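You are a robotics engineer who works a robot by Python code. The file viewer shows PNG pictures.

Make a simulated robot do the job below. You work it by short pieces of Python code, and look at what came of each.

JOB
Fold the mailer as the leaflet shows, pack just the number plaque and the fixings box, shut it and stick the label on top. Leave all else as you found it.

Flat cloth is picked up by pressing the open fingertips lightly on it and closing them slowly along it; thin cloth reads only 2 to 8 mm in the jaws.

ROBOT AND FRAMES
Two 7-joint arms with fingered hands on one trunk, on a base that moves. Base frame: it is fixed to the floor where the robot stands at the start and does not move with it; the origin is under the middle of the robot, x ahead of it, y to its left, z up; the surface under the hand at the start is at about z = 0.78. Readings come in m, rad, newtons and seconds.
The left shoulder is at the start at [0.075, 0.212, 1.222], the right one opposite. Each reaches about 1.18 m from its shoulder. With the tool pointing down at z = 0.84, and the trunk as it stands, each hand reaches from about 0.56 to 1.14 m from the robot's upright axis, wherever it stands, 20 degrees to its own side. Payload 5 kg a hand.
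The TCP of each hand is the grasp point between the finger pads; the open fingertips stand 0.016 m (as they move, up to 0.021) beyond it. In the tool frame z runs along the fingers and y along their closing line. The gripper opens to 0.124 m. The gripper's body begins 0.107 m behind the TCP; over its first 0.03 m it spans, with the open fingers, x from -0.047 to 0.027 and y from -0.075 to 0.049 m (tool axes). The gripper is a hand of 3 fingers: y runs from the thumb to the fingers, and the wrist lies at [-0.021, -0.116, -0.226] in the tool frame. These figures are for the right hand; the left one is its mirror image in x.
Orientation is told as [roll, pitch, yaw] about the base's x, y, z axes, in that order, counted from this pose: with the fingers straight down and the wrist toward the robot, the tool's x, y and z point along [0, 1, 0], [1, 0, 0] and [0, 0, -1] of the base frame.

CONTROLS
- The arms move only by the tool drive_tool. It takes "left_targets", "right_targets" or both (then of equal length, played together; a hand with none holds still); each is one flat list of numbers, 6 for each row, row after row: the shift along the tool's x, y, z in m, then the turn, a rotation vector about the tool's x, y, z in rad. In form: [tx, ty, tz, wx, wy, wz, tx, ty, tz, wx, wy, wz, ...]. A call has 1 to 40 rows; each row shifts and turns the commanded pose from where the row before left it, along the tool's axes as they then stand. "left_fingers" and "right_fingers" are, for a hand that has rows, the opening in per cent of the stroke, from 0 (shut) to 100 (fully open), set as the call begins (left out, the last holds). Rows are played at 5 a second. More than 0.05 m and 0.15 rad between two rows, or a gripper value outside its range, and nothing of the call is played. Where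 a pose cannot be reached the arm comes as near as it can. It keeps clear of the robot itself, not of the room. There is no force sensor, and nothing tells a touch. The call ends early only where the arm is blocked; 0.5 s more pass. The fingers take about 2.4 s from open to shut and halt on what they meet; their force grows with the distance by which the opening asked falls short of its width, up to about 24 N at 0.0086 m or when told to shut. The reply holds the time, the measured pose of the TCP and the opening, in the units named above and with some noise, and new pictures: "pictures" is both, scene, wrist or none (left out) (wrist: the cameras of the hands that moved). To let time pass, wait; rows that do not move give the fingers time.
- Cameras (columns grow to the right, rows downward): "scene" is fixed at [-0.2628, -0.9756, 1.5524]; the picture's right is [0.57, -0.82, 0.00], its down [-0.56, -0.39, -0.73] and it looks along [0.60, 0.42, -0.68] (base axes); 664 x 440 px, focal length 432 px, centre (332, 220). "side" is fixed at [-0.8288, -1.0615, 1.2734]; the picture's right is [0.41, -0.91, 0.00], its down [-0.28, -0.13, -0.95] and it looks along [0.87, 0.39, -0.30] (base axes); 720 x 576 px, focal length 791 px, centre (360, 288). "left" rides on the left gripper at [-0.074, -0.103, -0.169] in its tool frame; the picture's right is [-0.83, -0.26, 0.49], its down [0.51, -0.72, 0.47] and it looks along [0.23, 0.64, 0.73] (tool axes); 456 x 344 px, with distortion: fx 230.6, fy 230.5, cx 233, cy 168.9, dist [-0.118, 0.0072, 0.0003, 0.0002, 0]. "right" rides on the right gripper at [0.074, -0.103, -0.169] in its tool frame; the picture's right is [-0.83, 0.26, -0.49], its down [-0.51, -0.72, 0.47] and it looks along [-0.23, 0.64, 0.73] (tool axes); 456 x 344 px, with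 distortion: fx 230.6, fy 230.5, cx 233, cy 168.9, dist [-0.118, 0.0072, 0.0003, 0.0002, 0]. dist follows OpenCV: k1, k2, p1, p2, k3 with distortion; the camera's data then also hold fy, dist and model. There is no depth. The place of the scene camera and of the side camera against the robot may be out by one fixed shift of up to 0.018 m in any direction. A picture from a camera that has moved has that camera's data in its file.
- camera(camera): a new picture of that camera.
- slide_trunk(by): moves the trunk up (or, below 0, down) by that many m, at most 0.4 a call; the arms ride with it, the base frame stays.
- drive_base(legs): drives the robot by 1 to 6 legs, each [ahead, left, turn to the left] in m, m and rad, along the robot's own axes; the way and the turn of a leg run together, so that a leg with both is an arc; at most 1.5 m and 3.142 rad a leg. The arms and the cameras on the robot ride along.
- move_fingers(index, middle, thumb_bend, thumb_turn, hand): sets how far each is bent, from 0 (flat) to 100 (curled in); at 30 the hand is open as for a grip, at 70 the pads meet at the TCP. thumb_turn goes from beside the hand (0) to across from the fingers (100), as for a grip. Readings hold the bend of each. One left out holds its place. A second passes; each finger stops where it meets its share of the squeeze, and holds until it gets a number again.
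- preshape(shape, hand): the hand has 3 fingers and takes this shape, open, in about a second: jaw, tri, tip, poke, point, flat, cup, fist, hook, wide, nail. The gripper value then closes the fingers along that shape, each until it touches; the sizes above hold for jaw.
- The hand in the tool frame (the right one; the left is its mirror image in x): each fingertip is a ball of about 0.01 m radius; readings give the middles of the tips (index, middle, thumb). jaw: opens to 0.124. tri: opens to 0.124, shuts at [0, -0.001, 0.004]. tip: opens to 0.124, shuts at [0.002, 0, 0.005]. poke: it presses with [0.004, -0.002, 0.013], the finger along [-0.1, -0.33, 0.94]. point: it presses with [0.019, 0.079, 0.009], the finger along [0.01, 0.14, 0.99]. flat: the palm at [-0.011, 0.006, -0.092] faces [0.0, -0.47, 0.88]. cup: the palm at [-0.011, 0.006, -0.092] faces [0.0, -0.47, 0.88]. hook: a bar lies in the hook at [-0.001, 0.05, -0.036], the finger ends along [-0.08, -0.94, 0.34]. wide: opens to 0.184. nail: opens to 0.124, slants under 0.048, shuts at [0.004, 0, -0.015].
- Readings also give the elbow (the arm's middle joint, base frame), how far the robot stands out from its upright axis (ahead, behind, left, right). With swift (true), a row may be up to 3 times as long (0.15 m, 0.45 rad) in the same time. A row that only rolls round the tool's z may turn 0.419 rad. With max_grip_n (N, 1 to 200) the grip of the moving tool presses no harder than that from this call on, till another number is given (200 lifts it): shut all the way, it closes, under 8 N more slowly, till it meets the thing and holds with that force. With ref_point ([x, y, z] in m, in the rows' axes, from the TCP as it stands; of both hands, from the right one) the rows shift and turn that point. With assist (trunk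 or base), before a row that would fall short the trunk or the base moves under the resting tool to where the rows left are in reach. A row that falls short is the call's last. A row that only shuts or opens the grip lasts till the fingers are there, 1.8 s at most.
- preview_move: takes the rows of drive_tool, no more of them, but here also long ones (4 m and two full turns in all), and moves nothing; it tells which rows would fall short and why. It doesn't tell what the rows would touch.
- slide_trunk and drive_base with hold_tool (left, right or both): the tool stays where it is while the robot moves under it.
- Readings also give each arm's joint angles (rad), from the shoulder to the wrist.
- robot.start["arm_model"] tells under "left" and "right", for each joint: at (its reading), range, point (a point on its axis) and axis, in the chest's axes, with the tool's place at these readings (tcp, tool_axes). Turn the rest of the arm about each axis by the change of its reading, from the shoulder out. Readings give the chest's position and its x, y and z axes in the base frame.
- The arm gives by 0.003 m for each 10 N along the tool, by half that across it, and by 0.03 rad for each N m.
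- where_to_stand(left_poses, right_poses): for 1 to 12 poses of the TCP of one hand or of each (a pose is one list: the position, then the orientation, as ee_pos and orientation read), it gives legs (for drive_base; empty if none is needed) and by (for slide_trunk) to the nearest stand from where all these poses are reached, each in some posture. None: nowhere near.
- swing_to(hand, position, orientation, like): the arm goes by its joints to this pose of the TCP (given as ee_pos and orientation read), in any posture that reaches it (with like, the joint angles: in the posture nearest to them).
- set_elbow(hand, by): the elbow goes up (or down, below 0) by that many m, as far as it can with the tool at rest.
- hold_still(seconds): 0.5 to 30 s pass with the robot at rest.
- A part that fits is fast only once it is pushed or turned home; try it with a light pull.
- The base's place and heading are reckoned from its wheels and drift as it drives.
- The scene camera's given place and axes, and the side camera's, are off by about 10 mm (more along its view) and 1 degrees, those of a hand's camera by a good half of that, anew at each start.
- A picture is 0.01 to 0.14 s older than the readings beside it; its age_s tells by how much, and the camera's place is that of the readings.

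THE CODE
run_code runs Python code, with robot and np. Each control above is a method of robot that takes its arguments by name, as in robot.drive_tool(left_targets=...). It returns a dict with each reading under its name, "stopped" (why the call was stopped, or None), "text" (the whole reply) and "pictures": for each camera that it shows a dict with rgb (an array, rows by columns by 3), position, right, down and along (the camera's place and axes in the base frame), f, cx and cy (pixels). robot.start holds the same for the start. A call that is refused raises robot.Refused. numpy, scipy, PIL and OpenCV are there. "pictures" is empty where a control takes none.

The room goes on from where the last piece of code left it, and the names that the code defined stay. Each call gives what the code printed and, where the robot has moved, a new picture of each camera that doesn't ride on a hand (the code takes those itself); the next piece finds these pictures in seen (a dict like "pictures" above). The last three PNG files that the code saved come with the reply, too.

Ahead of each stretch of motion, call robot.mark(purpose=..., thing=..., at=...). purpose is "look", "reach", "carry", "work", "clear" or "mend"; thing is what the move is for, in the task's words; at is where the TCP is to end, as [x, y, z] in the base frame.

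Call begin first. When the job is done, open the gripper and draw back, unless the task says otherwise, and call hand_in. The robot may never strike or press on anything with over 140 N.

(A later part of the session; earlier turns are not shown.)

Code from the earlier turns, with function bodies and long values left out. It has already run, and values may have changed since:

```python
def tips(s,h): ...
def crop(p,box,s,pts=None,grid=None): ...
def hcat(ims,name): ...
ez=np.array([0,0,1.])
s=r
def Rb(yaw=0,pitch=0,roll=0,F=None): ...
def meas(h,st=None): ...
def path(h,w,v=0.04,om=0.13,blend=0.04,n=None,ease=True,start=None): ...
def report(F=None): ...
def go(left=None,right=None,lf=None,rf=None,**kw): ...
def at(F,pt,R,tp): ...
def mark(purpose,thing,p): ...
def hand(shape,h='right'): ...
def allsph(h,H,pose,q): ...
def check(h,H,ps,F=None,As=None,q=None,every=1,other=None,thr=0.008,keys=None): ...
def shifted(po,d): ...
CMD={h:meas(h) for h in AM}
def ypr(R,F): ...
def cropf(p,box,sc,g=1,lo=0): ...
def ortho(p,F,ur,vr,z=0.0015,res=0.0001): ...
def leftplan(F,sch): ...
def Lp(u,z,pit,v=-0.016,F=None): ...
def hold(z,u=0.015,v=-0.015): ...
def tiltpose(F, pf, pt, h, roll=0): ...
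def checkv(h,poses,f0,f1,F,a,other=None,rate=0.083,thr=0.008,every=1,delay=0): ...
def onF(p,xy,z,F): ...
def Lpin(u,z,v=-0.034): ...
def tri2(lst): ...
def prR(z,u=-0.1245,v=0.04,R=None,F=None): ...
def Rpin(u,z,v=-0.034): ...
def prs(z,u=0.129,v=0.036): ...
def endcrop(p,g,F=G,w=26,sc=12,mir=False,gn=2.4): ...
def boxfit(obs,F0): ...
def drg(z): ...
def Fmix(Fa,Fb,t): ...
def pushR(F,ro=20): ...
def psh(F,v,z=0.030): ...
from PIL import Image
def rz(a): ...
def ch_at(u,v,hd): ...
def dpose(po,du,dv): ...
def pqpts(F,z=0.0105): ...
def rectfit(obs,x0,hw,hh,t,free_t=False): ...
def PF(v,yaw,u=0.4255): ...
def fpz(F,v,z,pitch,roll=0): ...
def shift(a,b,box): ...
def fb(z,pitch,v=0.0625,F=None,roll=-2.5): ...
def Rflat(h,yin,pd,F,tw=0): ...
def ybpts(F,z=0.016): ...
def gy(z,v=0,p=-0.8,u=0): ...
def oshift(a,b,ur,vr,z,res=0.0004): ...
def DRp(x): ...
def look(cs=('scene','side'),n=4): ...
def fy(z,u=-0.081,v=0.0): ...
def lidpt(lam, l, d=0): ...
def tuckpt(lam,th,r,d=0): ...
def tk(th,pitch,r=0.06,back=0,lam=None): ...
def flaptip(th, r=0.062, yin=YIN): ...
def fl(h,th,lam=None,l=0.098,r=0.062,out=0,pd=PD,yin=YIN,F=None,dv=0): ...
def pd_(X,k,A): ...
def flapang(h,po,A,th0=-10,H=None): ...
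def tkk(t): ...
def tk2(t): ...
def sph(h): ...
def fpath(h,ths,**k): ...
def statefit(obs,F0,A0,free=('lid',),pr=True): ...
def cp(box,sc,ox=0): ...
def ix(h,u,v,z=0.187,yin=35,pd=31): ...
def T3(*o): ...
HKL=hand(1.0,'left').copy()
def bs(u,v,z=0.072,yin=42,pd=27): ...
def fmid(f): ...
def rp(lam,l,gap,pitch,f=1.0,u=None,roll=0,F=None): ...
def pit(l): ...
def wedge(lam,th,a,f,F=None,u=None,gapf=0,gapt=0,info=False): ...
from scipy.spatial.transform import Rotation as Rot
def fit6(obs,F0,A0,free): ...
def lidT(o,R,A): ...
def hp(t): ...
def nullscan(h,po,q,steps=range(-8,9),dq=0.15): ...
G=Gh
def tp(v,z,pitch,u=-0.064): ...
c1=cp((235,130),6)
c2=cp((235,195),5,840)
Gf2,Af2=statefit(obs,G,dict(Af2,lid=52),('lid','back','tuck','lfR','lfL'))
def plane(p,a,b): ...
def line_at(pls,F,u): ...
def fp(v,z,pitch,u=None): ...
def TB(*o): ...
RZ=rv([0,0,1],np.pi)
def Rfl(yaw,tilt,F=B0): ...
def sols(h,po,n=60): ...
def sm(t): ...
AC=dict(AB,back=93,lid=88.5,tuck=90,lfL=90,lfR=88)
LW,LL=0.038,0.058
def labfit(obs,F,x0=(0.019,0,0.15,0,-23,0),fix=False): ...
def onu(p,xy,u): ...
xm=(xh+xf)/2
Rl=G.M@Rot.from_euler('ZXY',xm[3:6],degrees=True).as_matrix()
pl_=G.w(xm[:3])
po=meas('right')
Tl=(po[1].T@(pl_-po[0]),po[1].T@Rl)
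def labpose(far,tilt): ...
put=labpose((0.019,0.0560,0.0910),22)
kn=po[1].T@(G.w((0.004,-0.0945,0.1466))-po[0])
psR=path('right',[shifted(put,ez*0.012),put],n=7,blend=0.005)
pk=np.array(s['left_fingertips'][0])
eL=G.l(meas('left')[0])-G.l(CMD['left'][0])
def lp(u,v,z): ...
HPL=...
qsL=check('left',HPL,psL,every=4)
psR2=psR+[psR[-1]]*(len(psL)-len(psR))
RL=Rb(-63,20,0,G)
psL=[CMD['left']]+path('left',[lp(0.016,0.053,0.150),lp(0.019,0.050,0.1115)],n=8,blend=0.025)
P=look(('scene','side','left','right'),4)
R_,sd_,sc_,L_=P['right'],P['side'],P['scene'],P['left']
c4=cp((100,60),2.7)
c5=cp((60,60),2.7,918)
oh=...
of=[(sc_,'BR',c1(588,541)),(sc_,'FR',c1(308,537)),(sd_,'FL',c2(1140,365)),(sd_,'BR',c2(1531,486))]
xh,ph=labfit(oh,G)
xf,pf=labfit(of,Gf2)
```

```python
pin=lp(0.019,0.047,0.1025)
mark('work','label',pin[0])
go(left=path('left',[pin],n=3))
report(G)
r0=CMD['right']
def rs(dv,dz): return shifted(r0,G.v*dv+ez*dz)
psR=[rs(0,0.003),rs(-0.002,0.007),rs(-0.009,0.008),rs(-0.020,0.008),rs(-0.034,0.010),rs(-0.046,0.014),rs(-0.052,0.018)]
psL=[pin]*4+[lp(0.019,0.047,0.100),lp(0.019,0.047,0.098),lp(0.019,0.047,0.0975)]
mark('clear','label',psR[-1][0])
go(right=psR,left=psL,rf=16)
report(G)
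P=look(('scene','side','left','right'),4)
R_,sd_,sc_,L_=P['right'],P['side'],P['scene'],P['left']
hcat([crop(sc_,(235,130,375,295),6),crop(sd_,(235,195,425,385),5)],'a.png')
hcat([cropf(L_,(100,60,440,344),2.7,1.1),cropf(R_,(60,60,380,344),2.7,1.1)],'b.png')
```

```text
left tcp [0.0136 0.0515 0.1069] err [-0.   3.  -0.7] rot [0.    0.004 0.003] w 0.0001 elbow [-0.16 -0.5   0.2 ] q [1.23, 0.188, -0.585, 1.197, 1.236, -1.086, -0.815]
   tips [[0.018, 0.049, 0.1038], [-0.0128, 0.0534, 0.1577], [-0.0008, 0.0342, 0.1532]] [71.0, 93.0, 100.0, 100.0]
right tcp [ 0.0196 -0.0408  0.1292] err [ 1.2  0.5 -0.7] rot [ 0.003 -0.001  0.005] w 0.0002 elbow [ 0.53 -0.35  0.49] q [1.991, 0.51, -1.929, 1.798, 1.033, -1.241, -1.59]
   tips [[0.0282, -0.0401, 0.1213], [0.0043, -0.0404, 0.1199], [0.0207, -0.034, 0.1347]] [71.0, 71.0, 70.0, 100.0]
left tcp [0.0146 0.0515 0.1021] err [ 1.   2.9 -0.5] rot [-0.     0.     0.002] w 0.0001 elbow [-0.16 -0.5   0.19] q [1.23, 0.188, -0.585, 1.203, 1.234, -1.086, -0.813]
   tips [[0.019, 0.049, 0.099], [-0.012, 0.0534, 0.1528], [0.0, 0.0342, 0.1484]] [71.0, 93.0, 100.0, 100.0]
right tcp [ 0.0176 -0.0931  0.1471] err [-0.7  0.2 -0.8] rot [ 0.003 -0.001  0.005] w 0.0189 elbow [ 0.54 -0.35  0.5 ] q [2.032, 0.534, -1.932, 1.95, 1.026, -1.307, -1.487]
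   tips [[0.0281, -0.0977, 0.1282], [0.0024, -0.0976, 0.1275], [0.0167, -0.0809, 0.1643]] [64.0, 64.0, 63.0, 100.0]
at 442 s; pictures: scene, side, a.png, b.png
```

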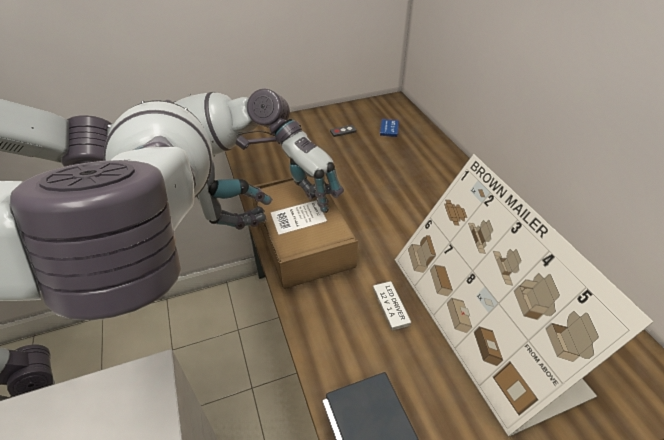

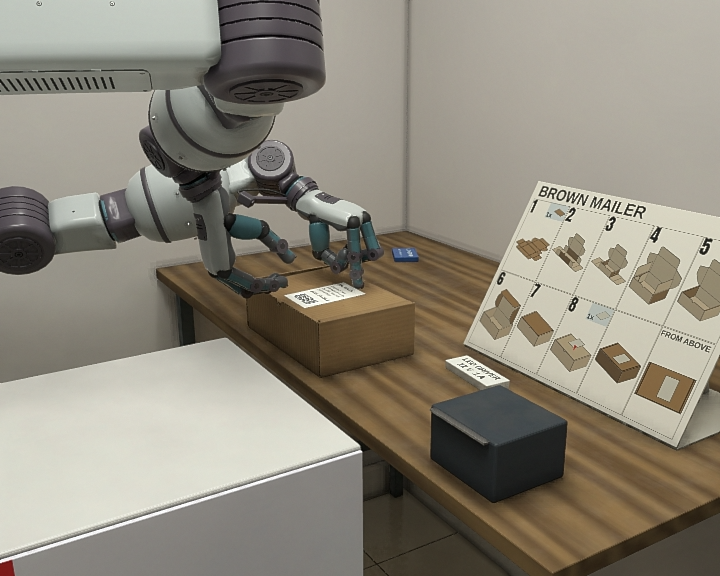

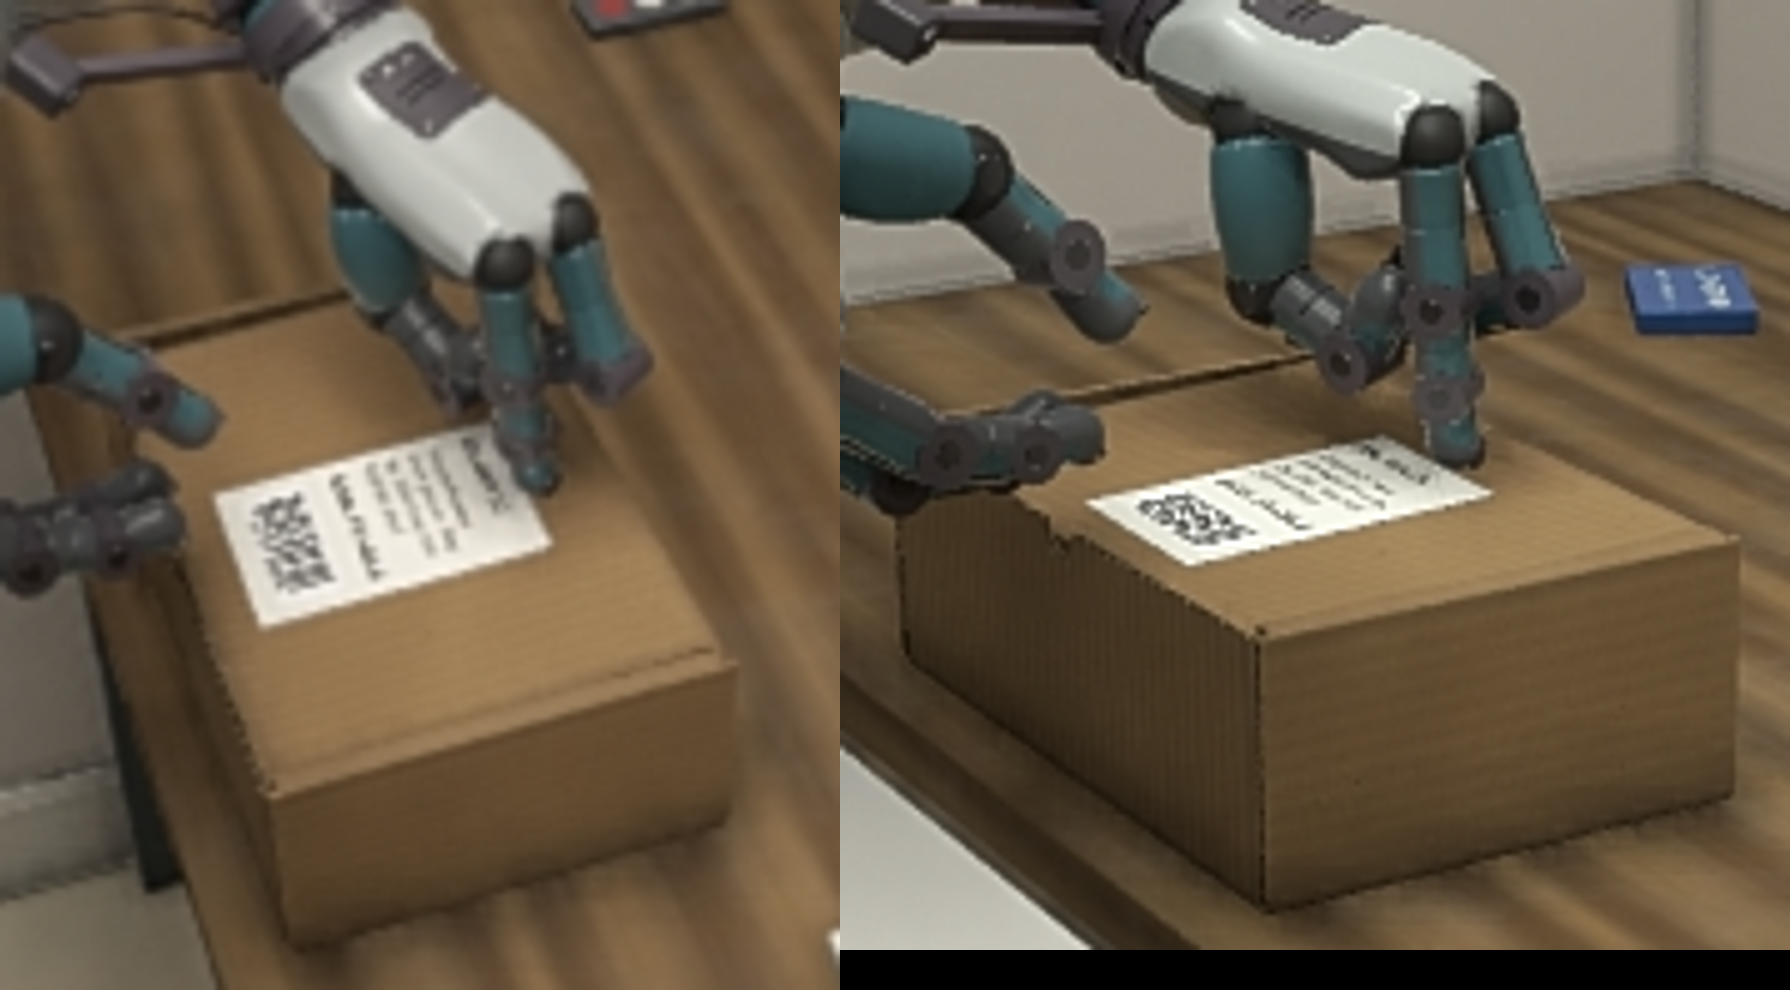

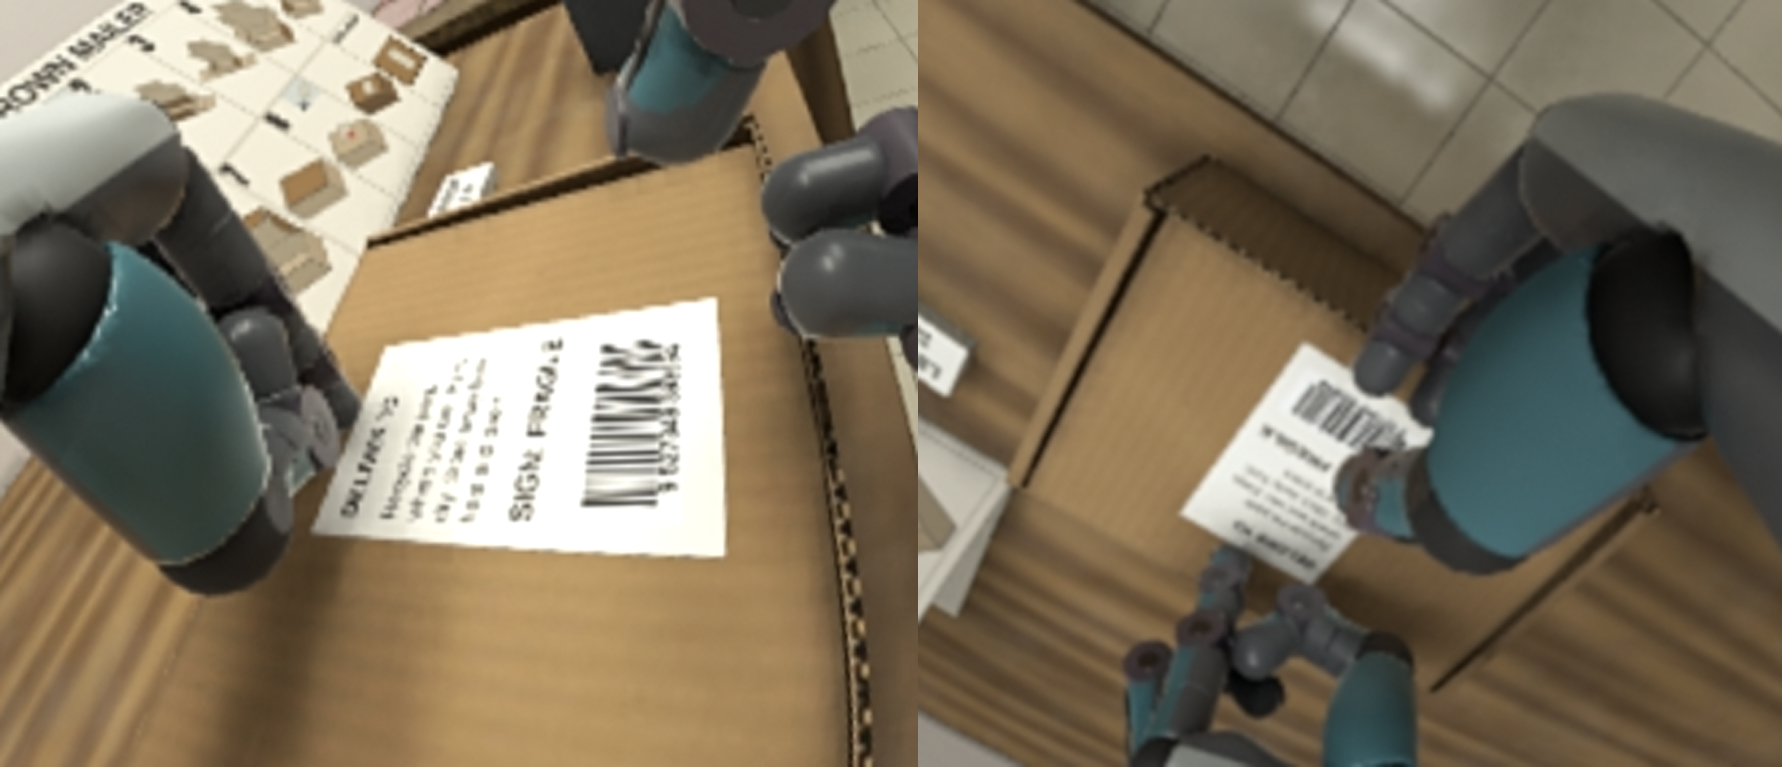

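```python
oh=[(L_,'BL',c4(313,534)),(L_,'BR',c4(385,347)),(L_,'FL',c4(726,557)),(L_,'FR',c4(717,296)),(R_,'FR',c5(1305,341)),(R_,'BR',c5(1180,514)),(R_,'BL',c5(1312,585))]
of=[(sc_,'BR',c1(553,544)),(sc_,'FR',c1(263,631)),(sc_,'FL',c1(213,494)),(sd_,'FL',c2(1085,501)),(sd_,'FR',c2(1190,567)),(sd_,'BR',c2(1496,492)),(sd_,'BL',c2(1381,436))]
xh,ph=labfit(oh,G,(0.019,0,0.09,0,0,0)); xf,pf=labfit(of,Gf2,(0.019,0,0.09,0,0,0))
print('lid BR corner',T3((L_,c4(368,247)),(R_,c5(1023,487))).round(4),'box FR top',T3((L_,c4(752,117)),(R_,c5(1146,191))).round(4))
def topview(p,F,z=0.089):
    a=ortho(p,F,(-0.15,0.15),(-0.11,0.11),z,0.0004); return Image.fromarray(np.clip(a,0,255).astype(np.uint8)).transpose(Image.ROTATE_270).transpose(Image.FLIP_LEFT_RIGHT)
hcat([topview(sc_,Gf2),topview(sd_,Gf2)],'a.png')
```

```text
[ 0.0147 -0.0105  0.0876 -2.3953  0.8929 -0.3541] [[-1.0, 0.6], [0.3, 1.0], [0.9, 0.2], [1.0, -0.1], [-1.0, 1.3], [-1.1, 0.2], [-1.9, -0.2]]
{'FL': [-0.0257, -0.0668, 0.0864], 'FR': [0.0503, -0.07, 0.0869], 'BR': [0.0551, 0.0459, 0.0887], 'BL': [-0.0208, 0.0491, 0.0882]}
[ 0.0157 -0.0108  0.0888 -0.4953  2.0611  0.7921] [[0.5, -0.1], [0.1, -0.4], [-0.3, 0.5], [-0.3, 0.1], [-0.2, -0.1], [0.1, 0.3], [0.2, -0.3]]
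{'FL': [-0.0228, -0.0685, 0.0873], 'FR': [0.0531, -0.0691, 0.0862], 'BR': [0.0542, 0.0468, 0.0904], 'BL': [-0.0218, 0.0475, 0.0914]}
lid BR corner [0.1276 0.0792 0.0905] box FR top [ 0.1355 -0.0916  0.0878]
at 442 s; pictures: a.png
```

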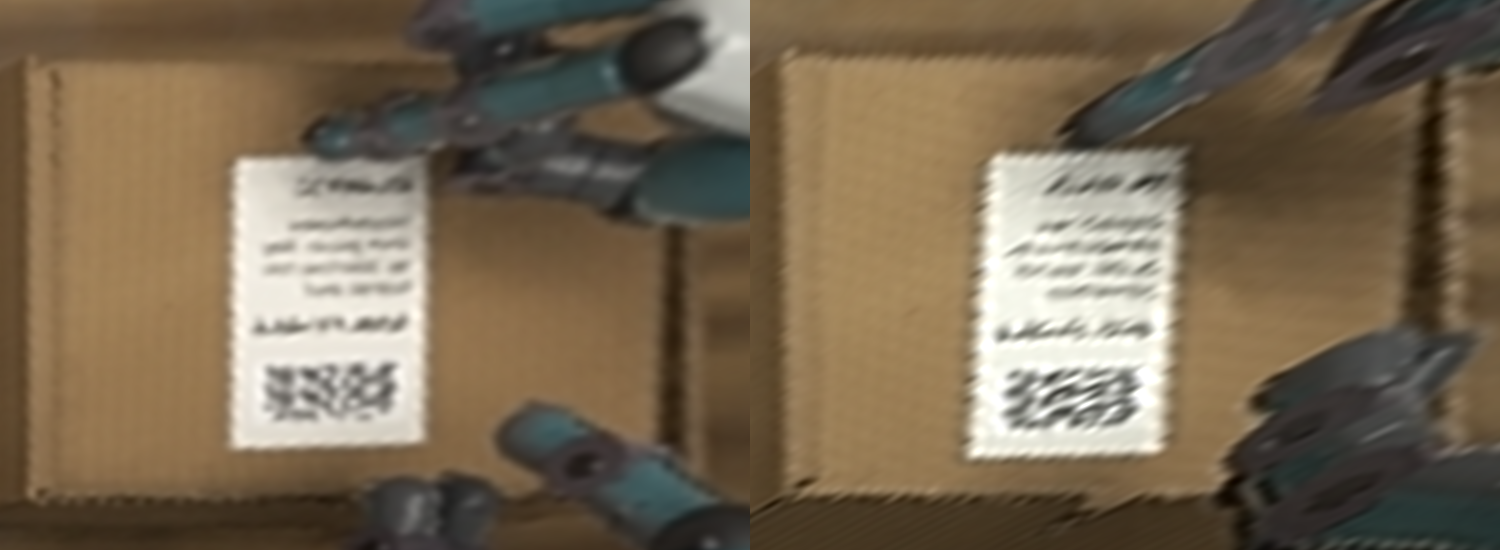

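```python
r0=CMD['right']
endR=shifted(r0,G.u*0.11-G.v*0.06+ez*0.06)
psR=path('right',[shifted(r0,G.u*0.02-G.v*0.035+ez*0.03),endR],n=8,blend=0.03)
psL=path('left',[lp(0.018,0.044,0.108),lp(0.0155,-0.008,0.108),lp(0.015,-0.013,0.0965)],n=8,blend=0.008)
qsL=check('left',HPL,psL,every=8)
checkv('right',psR,0.16,1.0,G,AC,other=[allsph('left',HPL,p,q) for p,q in zip(psL,qsL)],every=2)
mark('reach','label',psL[-1][0])
go(right=psR,left=psL,rf=100,max_grip_n=200)
report(G)
P=look(('scene','side','left'),3)
hcat([crop(P['side'],(235,195,425,385),4.5),cropf(P['left'],(100,60,440,344),2.7,1.1)],'a.png')
```

```text
0  m0.60 q [ 1.2  0.2 -0.6  1.2  1.2 -1.1 -0.8] el [-0.16 -0.51  0.19] {}
7  m0.67 q [ 1.1  0.3 -0.6  1.4  1.2 -1.1 -0.7] el [-0.19 -0.55  0.16] {}
0 f0.24 0  m0.53 q [ 2.   0.5 -1.9  2.   1.  -1.3 -1.5] el [ 0.54 -0.36  0.51] {}
2 f0.41 0  m0.43 q [ 2.1  0.6 -1.9  2.1  1.  -1.4 -1.5] el [ 0.57 -0.37  0.52] {}
4 f0.58 0  m0.35 q [ 2.1  0.7 -1.9  2.2  1.  -1.4 -1.5] el [ 0.61 -0.39  0.53] {}
6 f0.74 0  m0.30 q [ 2.1  0.8 -1.9  2.2  1.1 -1.4 -1.5] el [ 0.65 -0.41  0.54] {}
7 f0.82 0  m0.28 q [ 2.1  0.8 -1.9  2.2  1.1 -1.4 -1.5] el [ 0.66 -0.42  0.54] {}
left tcp [ 0.0109 -0.0095  0.0993] err [ 1.3  2.  -2.3] rot [0.    0.001 0.003] w 0.0001 elbow [-0.19 -0.55  0.16] q [1.119, 0.264, -0.586, 1.422, 1.194, -1.094, -0.705]
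   tips [[0.0153, -0.012, 0.0962], [-0.0156, -0.0076, 0.15], [-0.0046, -0.0271, 0.1446]] [71.0, 93.0, 100.0, 100.0]
right tcp [ 0.1304 -0.1521  0.2071] err [ 2.   1.3 -0.8] rot [0.003 0.    0.005] w 0.1181 elbow [ 0.66 -0.42  0.54] q [2.135, 0.815, -1.946, 2.227, 1.042, -1.347, -1.531]
   tips [[0.1419, -0.1819, 0.1447], [0.1186, -0.182, 0.1416], [0.1273, -0.1155, 0.2698]] [30.0, 30.0, 33.0, 97.0]
at 444 s; pictures: scene, side, a.png
```

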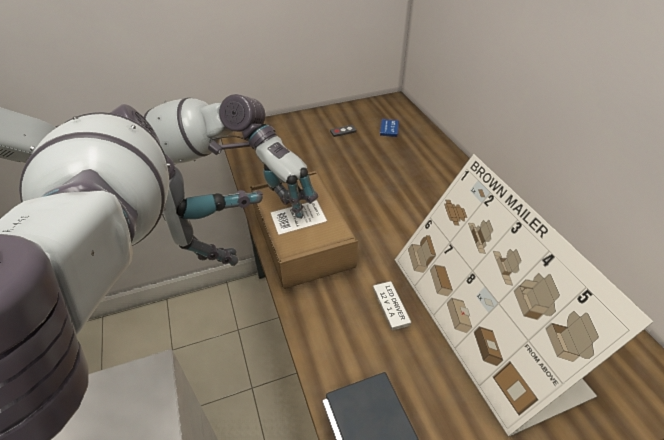

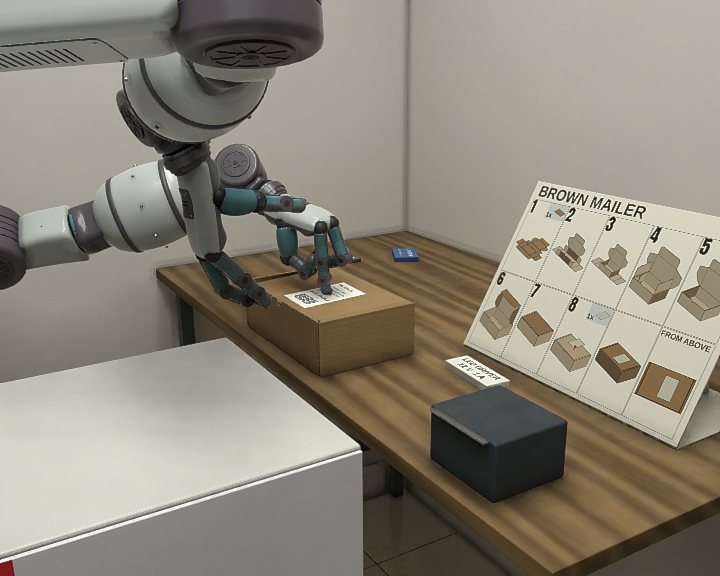

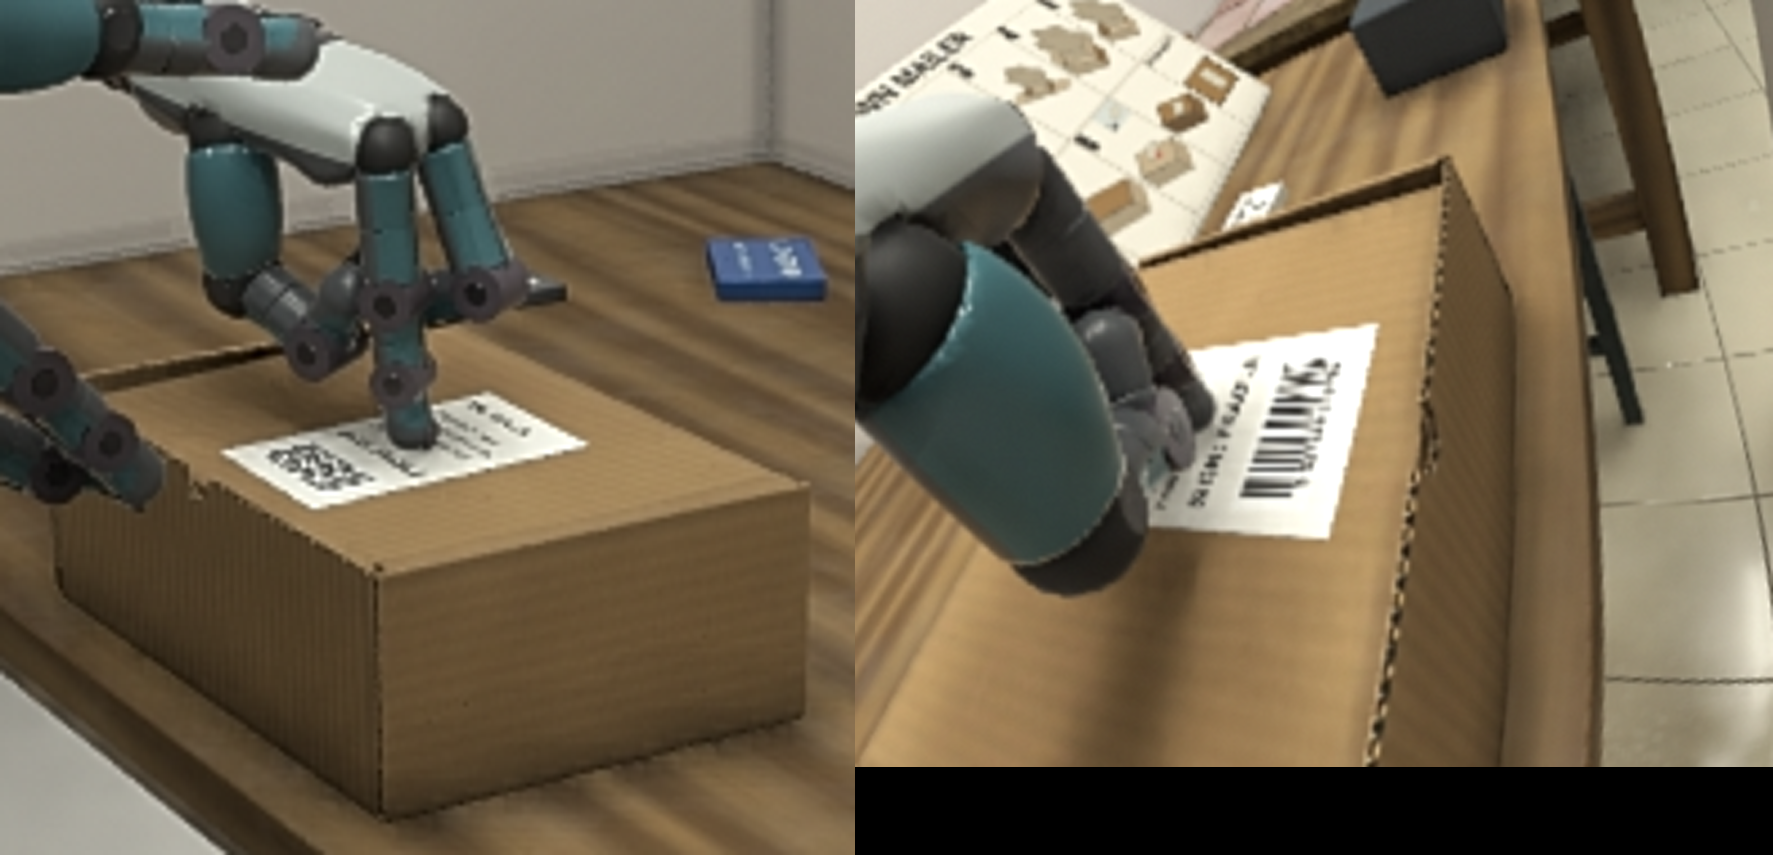

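```python
Pb=P
p2=lp(0.019,-0.003,0.0960)
mark('mend','label',p2[0])
go(left=path('left',[p2],n=4))
report(G)
P=look(('scene','side','left'),4)
hcat([crop(Pb['side'],(235,235,425,385),4.7),crop(P['side'],(235,235,425,385),4.7)],'a.png')
hcat([cropf(Pb['left'],(100,60,440,344),2.7,1.1),cropf(P['left'],(100,60,440,344),2.7,1.1)],'b.png')
```

```text
left tcp [0.0135 0.001  0.1   ] err [-0.1  2.5 -1.1] rot [-0.001  0.001  0.002] w 0.0001 elbow [-0.18 -0.54  0.16] q [1.134, 0.25, -0.588, 1.389, 1.199, -1.093, -0.721]
   tips [[0.0179, -0.0015, 0.0969], [-0.013, 0.003, 0.1507], [-0.0027, -0.016, 0.1454]] [71.0, 93.0, 100.0, 100.0]
right tcp [ 0.1301 -0.1521  0.2069] err [ 1.7  1.2 -1. ] rot [ 0.003 -0.002  0.003] w 0.1214 elbow [ 0.66 -0.42  0.54] q [2.135, 0.813, -1.946, 2.225, 1.044, -1.349, -1.529]
   tips [[0.1416, -0.182, 0.1445], [0.1184, -0.182, 0.1413], [0.1265, -0.1157, 0.2701]] [30.0, 30.0, 32.0, 97.0]
at 445 s; pictures: scene, side, a.png, b.png
```

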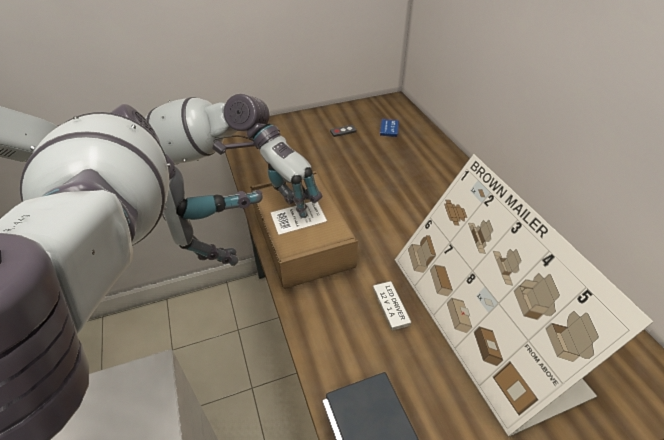

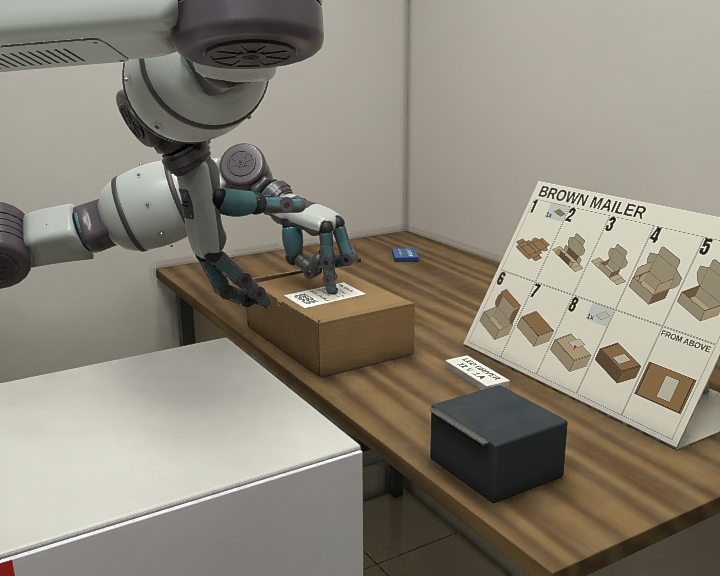

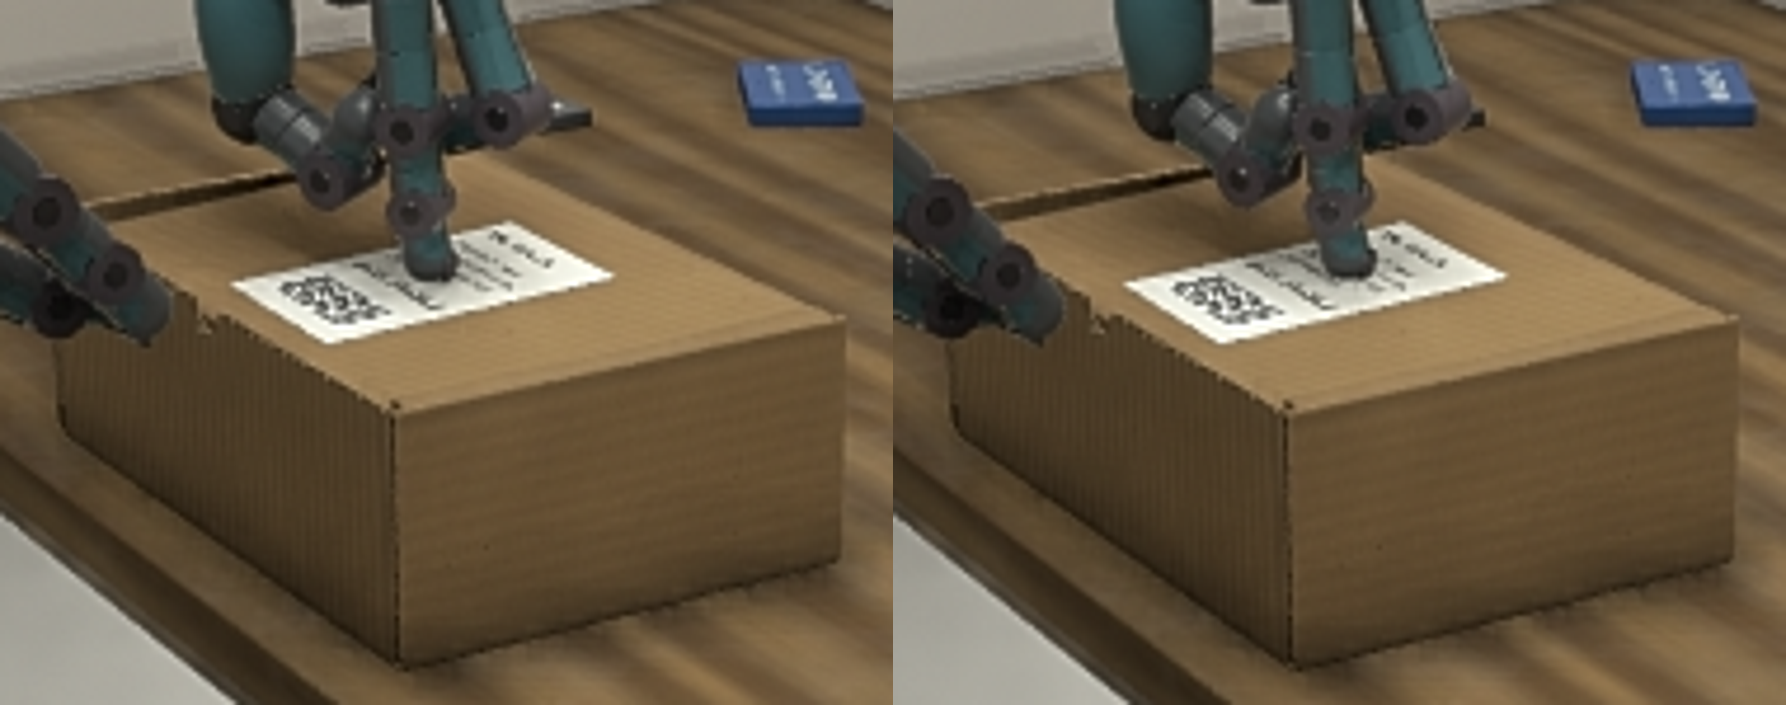

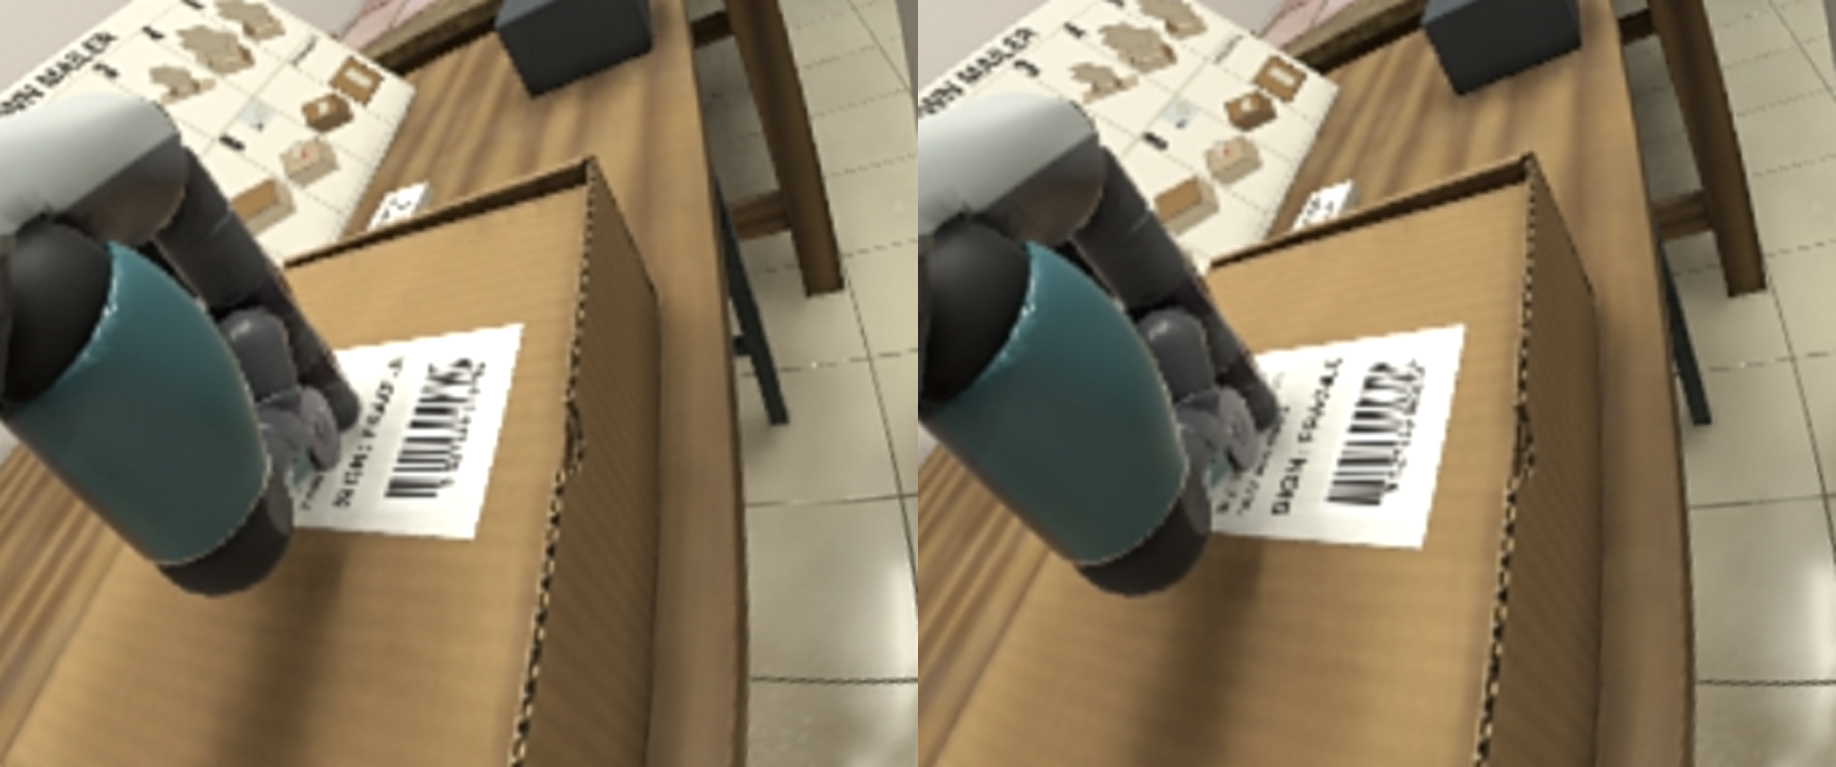

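```python
Pb=P
ps=[lp(0.019,-0.003,0.0945),lp(0.019,-0.002,0.094)]+path('left',[lp(0.023,0.008,0.0942)],n=4,start=lp(0.019,-0.002,0.094))
mark('mend','label',ps[-1][0])
go(left=ps)
report(G)
P=look(('scene','side','left'),4)
hcat([crop(Pb['side'],(235,235,425,385),4.7),crop(P['side'],(235,235,425,385),4.7)],'a.png')
hcat([cropf(Pb['left'],(100,60,440,344),2.7,1.1),cropf(P['left'],(100,60,440,344),2.7,1.1)],'b.png')
```

```text
left tcp [0.0196 0.0107 0.0999] err [2.  1.1 0.6] rot [ 0.001 -0.002  0.002] w 0.0001 elbow [-0.17 -0.53  0.17] q [1.154, 0.23, -0.59, 1.349, 1.203, -1.087, -0.737]
   tips [[0.024, 0.0082, 0.0968], [-0.007, 0.0125, 0.1505], [0.0042, -0.0077, 0.1459]] [71.0, 93.0, 100.0, 100.0]
right tcp [ 0.1302 -0.1523  0.2075] err [ 1.8  1.  -0.4] rot [ 0.003 -0.002  0.003] w 0.1214 elbow [ 0.66 -0.42  0.54] q [2.135, 0.813, -1.946, 2.225, 1.044, -1.349, -1.531]
   tips [[0.1417, -0.1821, 0.1451], [0.1185, -0.1822, 0.1419], [0.1266, -0.1158, 0.2707]] [30.0, 30.0, 32.0, 97.0]
at 447 s; pictures: scene, side, a.png, b.png
```

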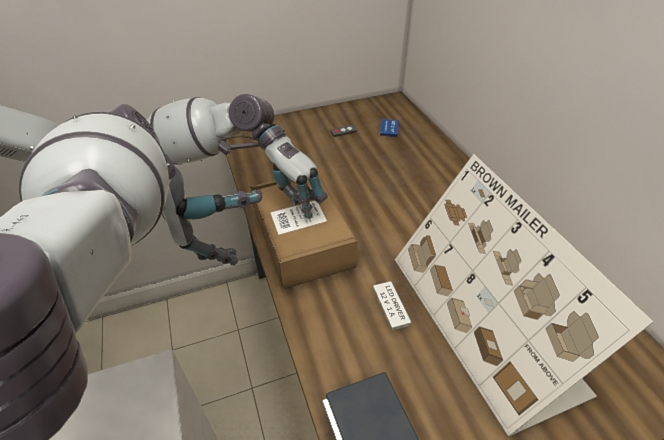

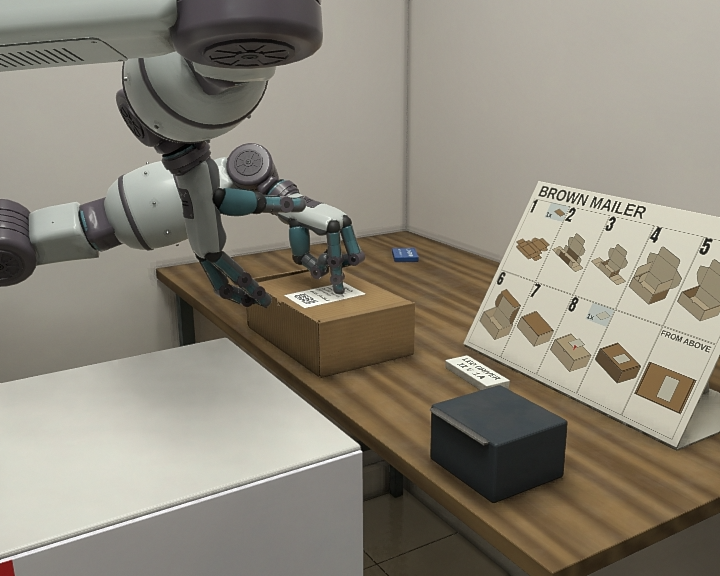

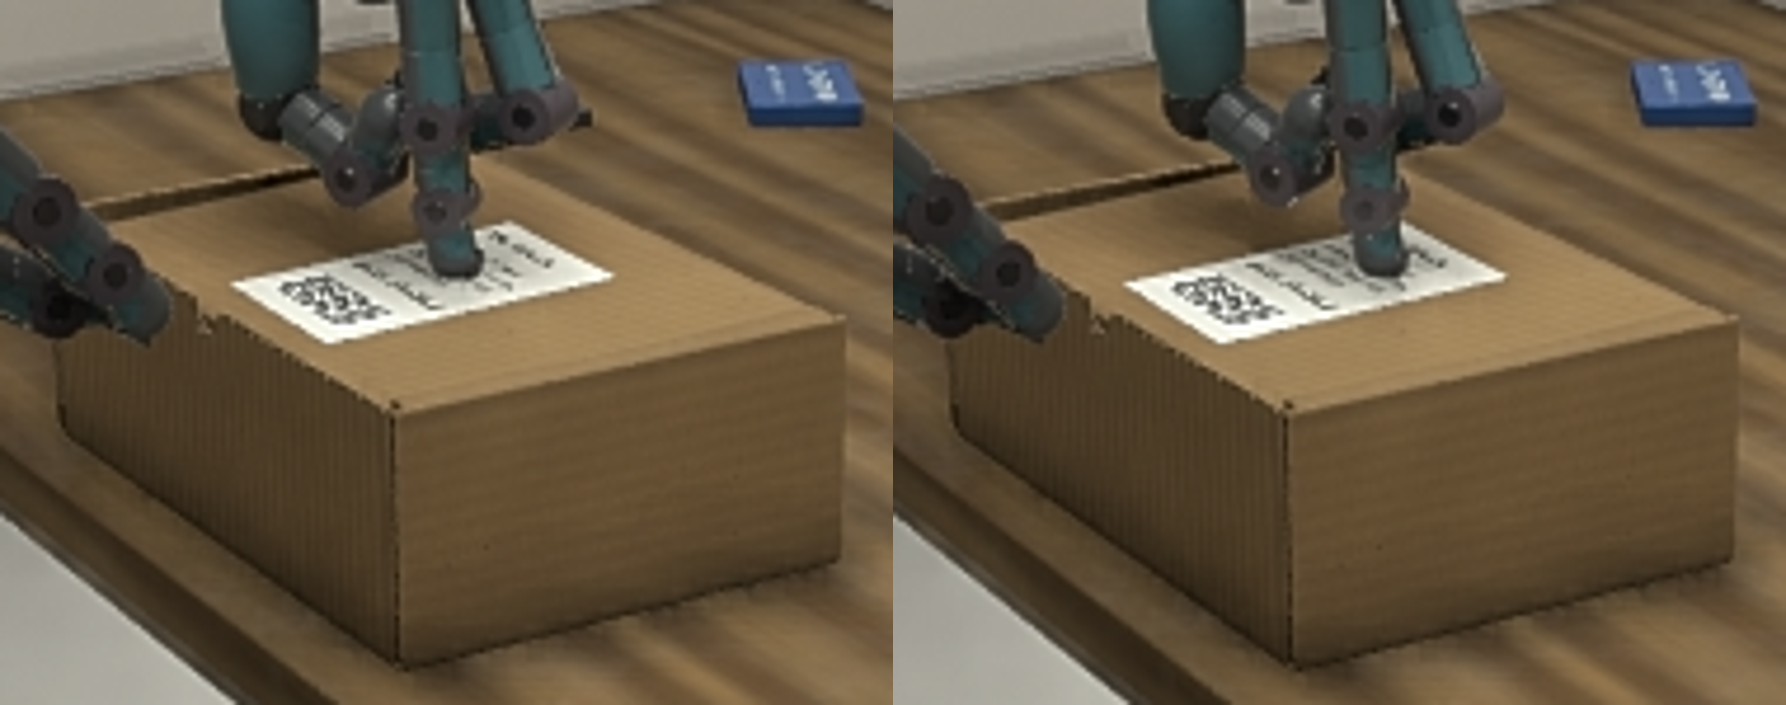

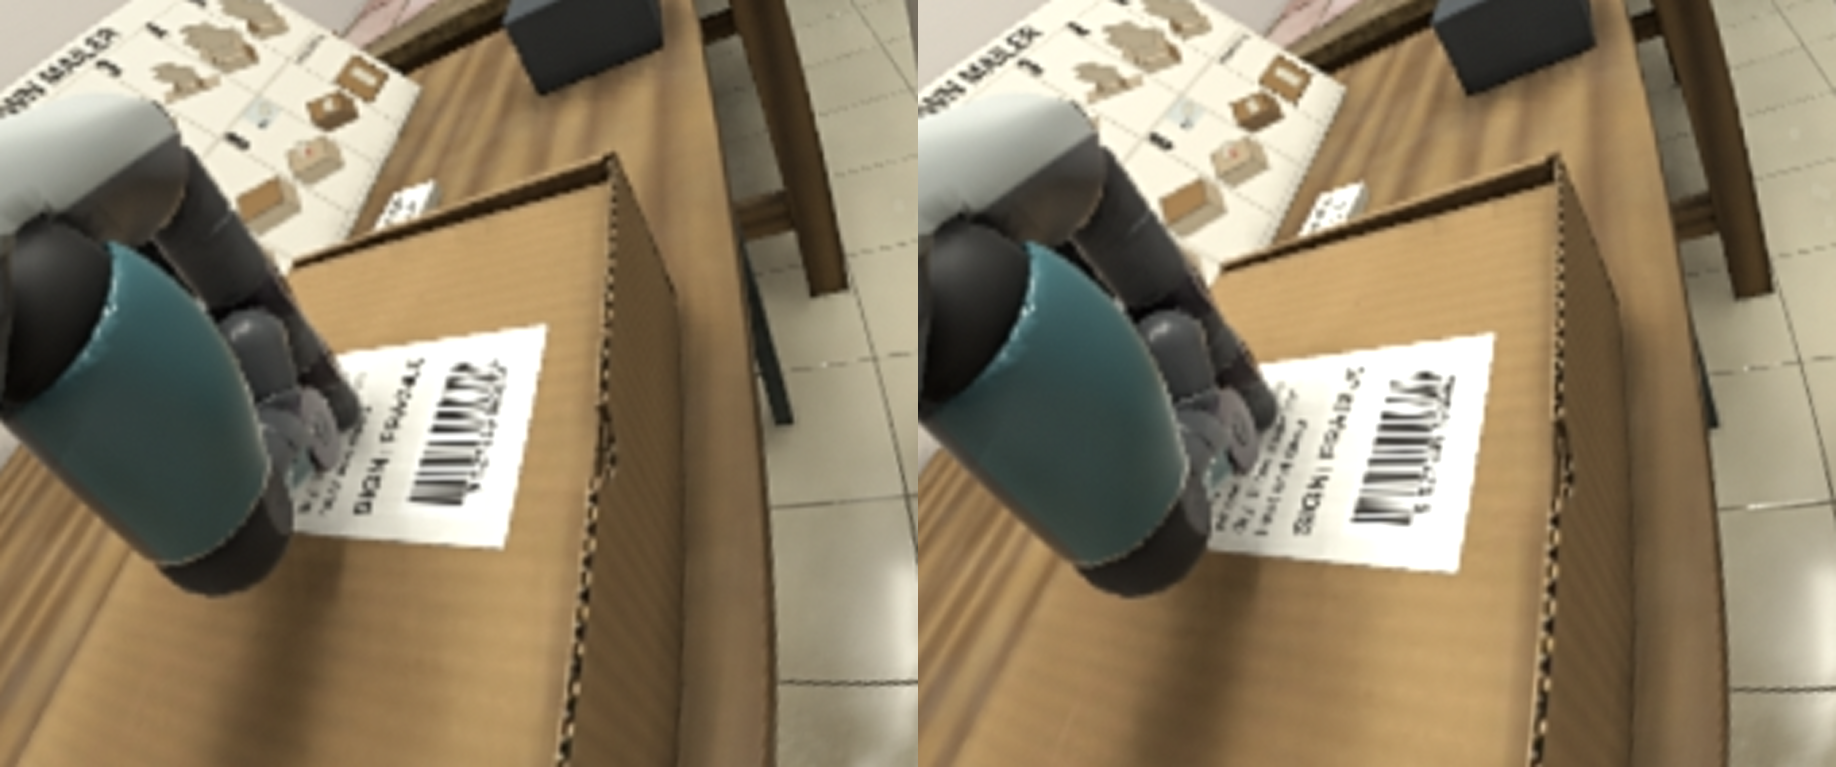

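```python
p3=lp(0.023,0.008,0.0922)
mark('work','label',p3[0])
go(left=[p3])
report(G)
P=look(('scene','side'),8)
T_=np.array(tips(s,'left'))[:1]
pts=np.vstack([Gf2.w(G.l(T_)),Gf2.w(G.l(T_)-[0,0,0.01])])
hcat([crop(P['side'],(310,265,370,315),15,pts),crop(P['scene'],(285,190,335,235),16,pts)],'a.png')
```

```text
left tcp [0.019  0.0096 0.1003] err [1.3 0.1 3. ] rot [ 0.001 -0.003  0.002] w 0.0001 elbow [-0.17 -0.53  0.17] q [1.154, 0.229, -0.59, 1.346, 1.204, -1.084, -0.74]
   tips [[0.0233, 0.0071, 0.0973], [-0.0077, 0.0115, 0.1509], [0.0048, -0.0084, 0.1464]] [71.0, 93.0, 100.0, 100.0]
right tcp [ 0.1292 -0.1524  0.2089] err [0.8 1.  1. ] rot [ 0.003 -0.002  0.003] w 0.1214 elbow [ 0.66 -0.42  0.54] q [2.135, 0.813, -1.946, 2.225, 1.044, -1.349, -1.531]
   tips [[0.1407, -0.1822, 0.1465], [0.1174, -0.1822, 0.1433], [0.1256, -0.1159, 0.2721]] [30.0, 30.0, 32.0, 97.0]
at 448 s; pictures: scene, side, a.png
```

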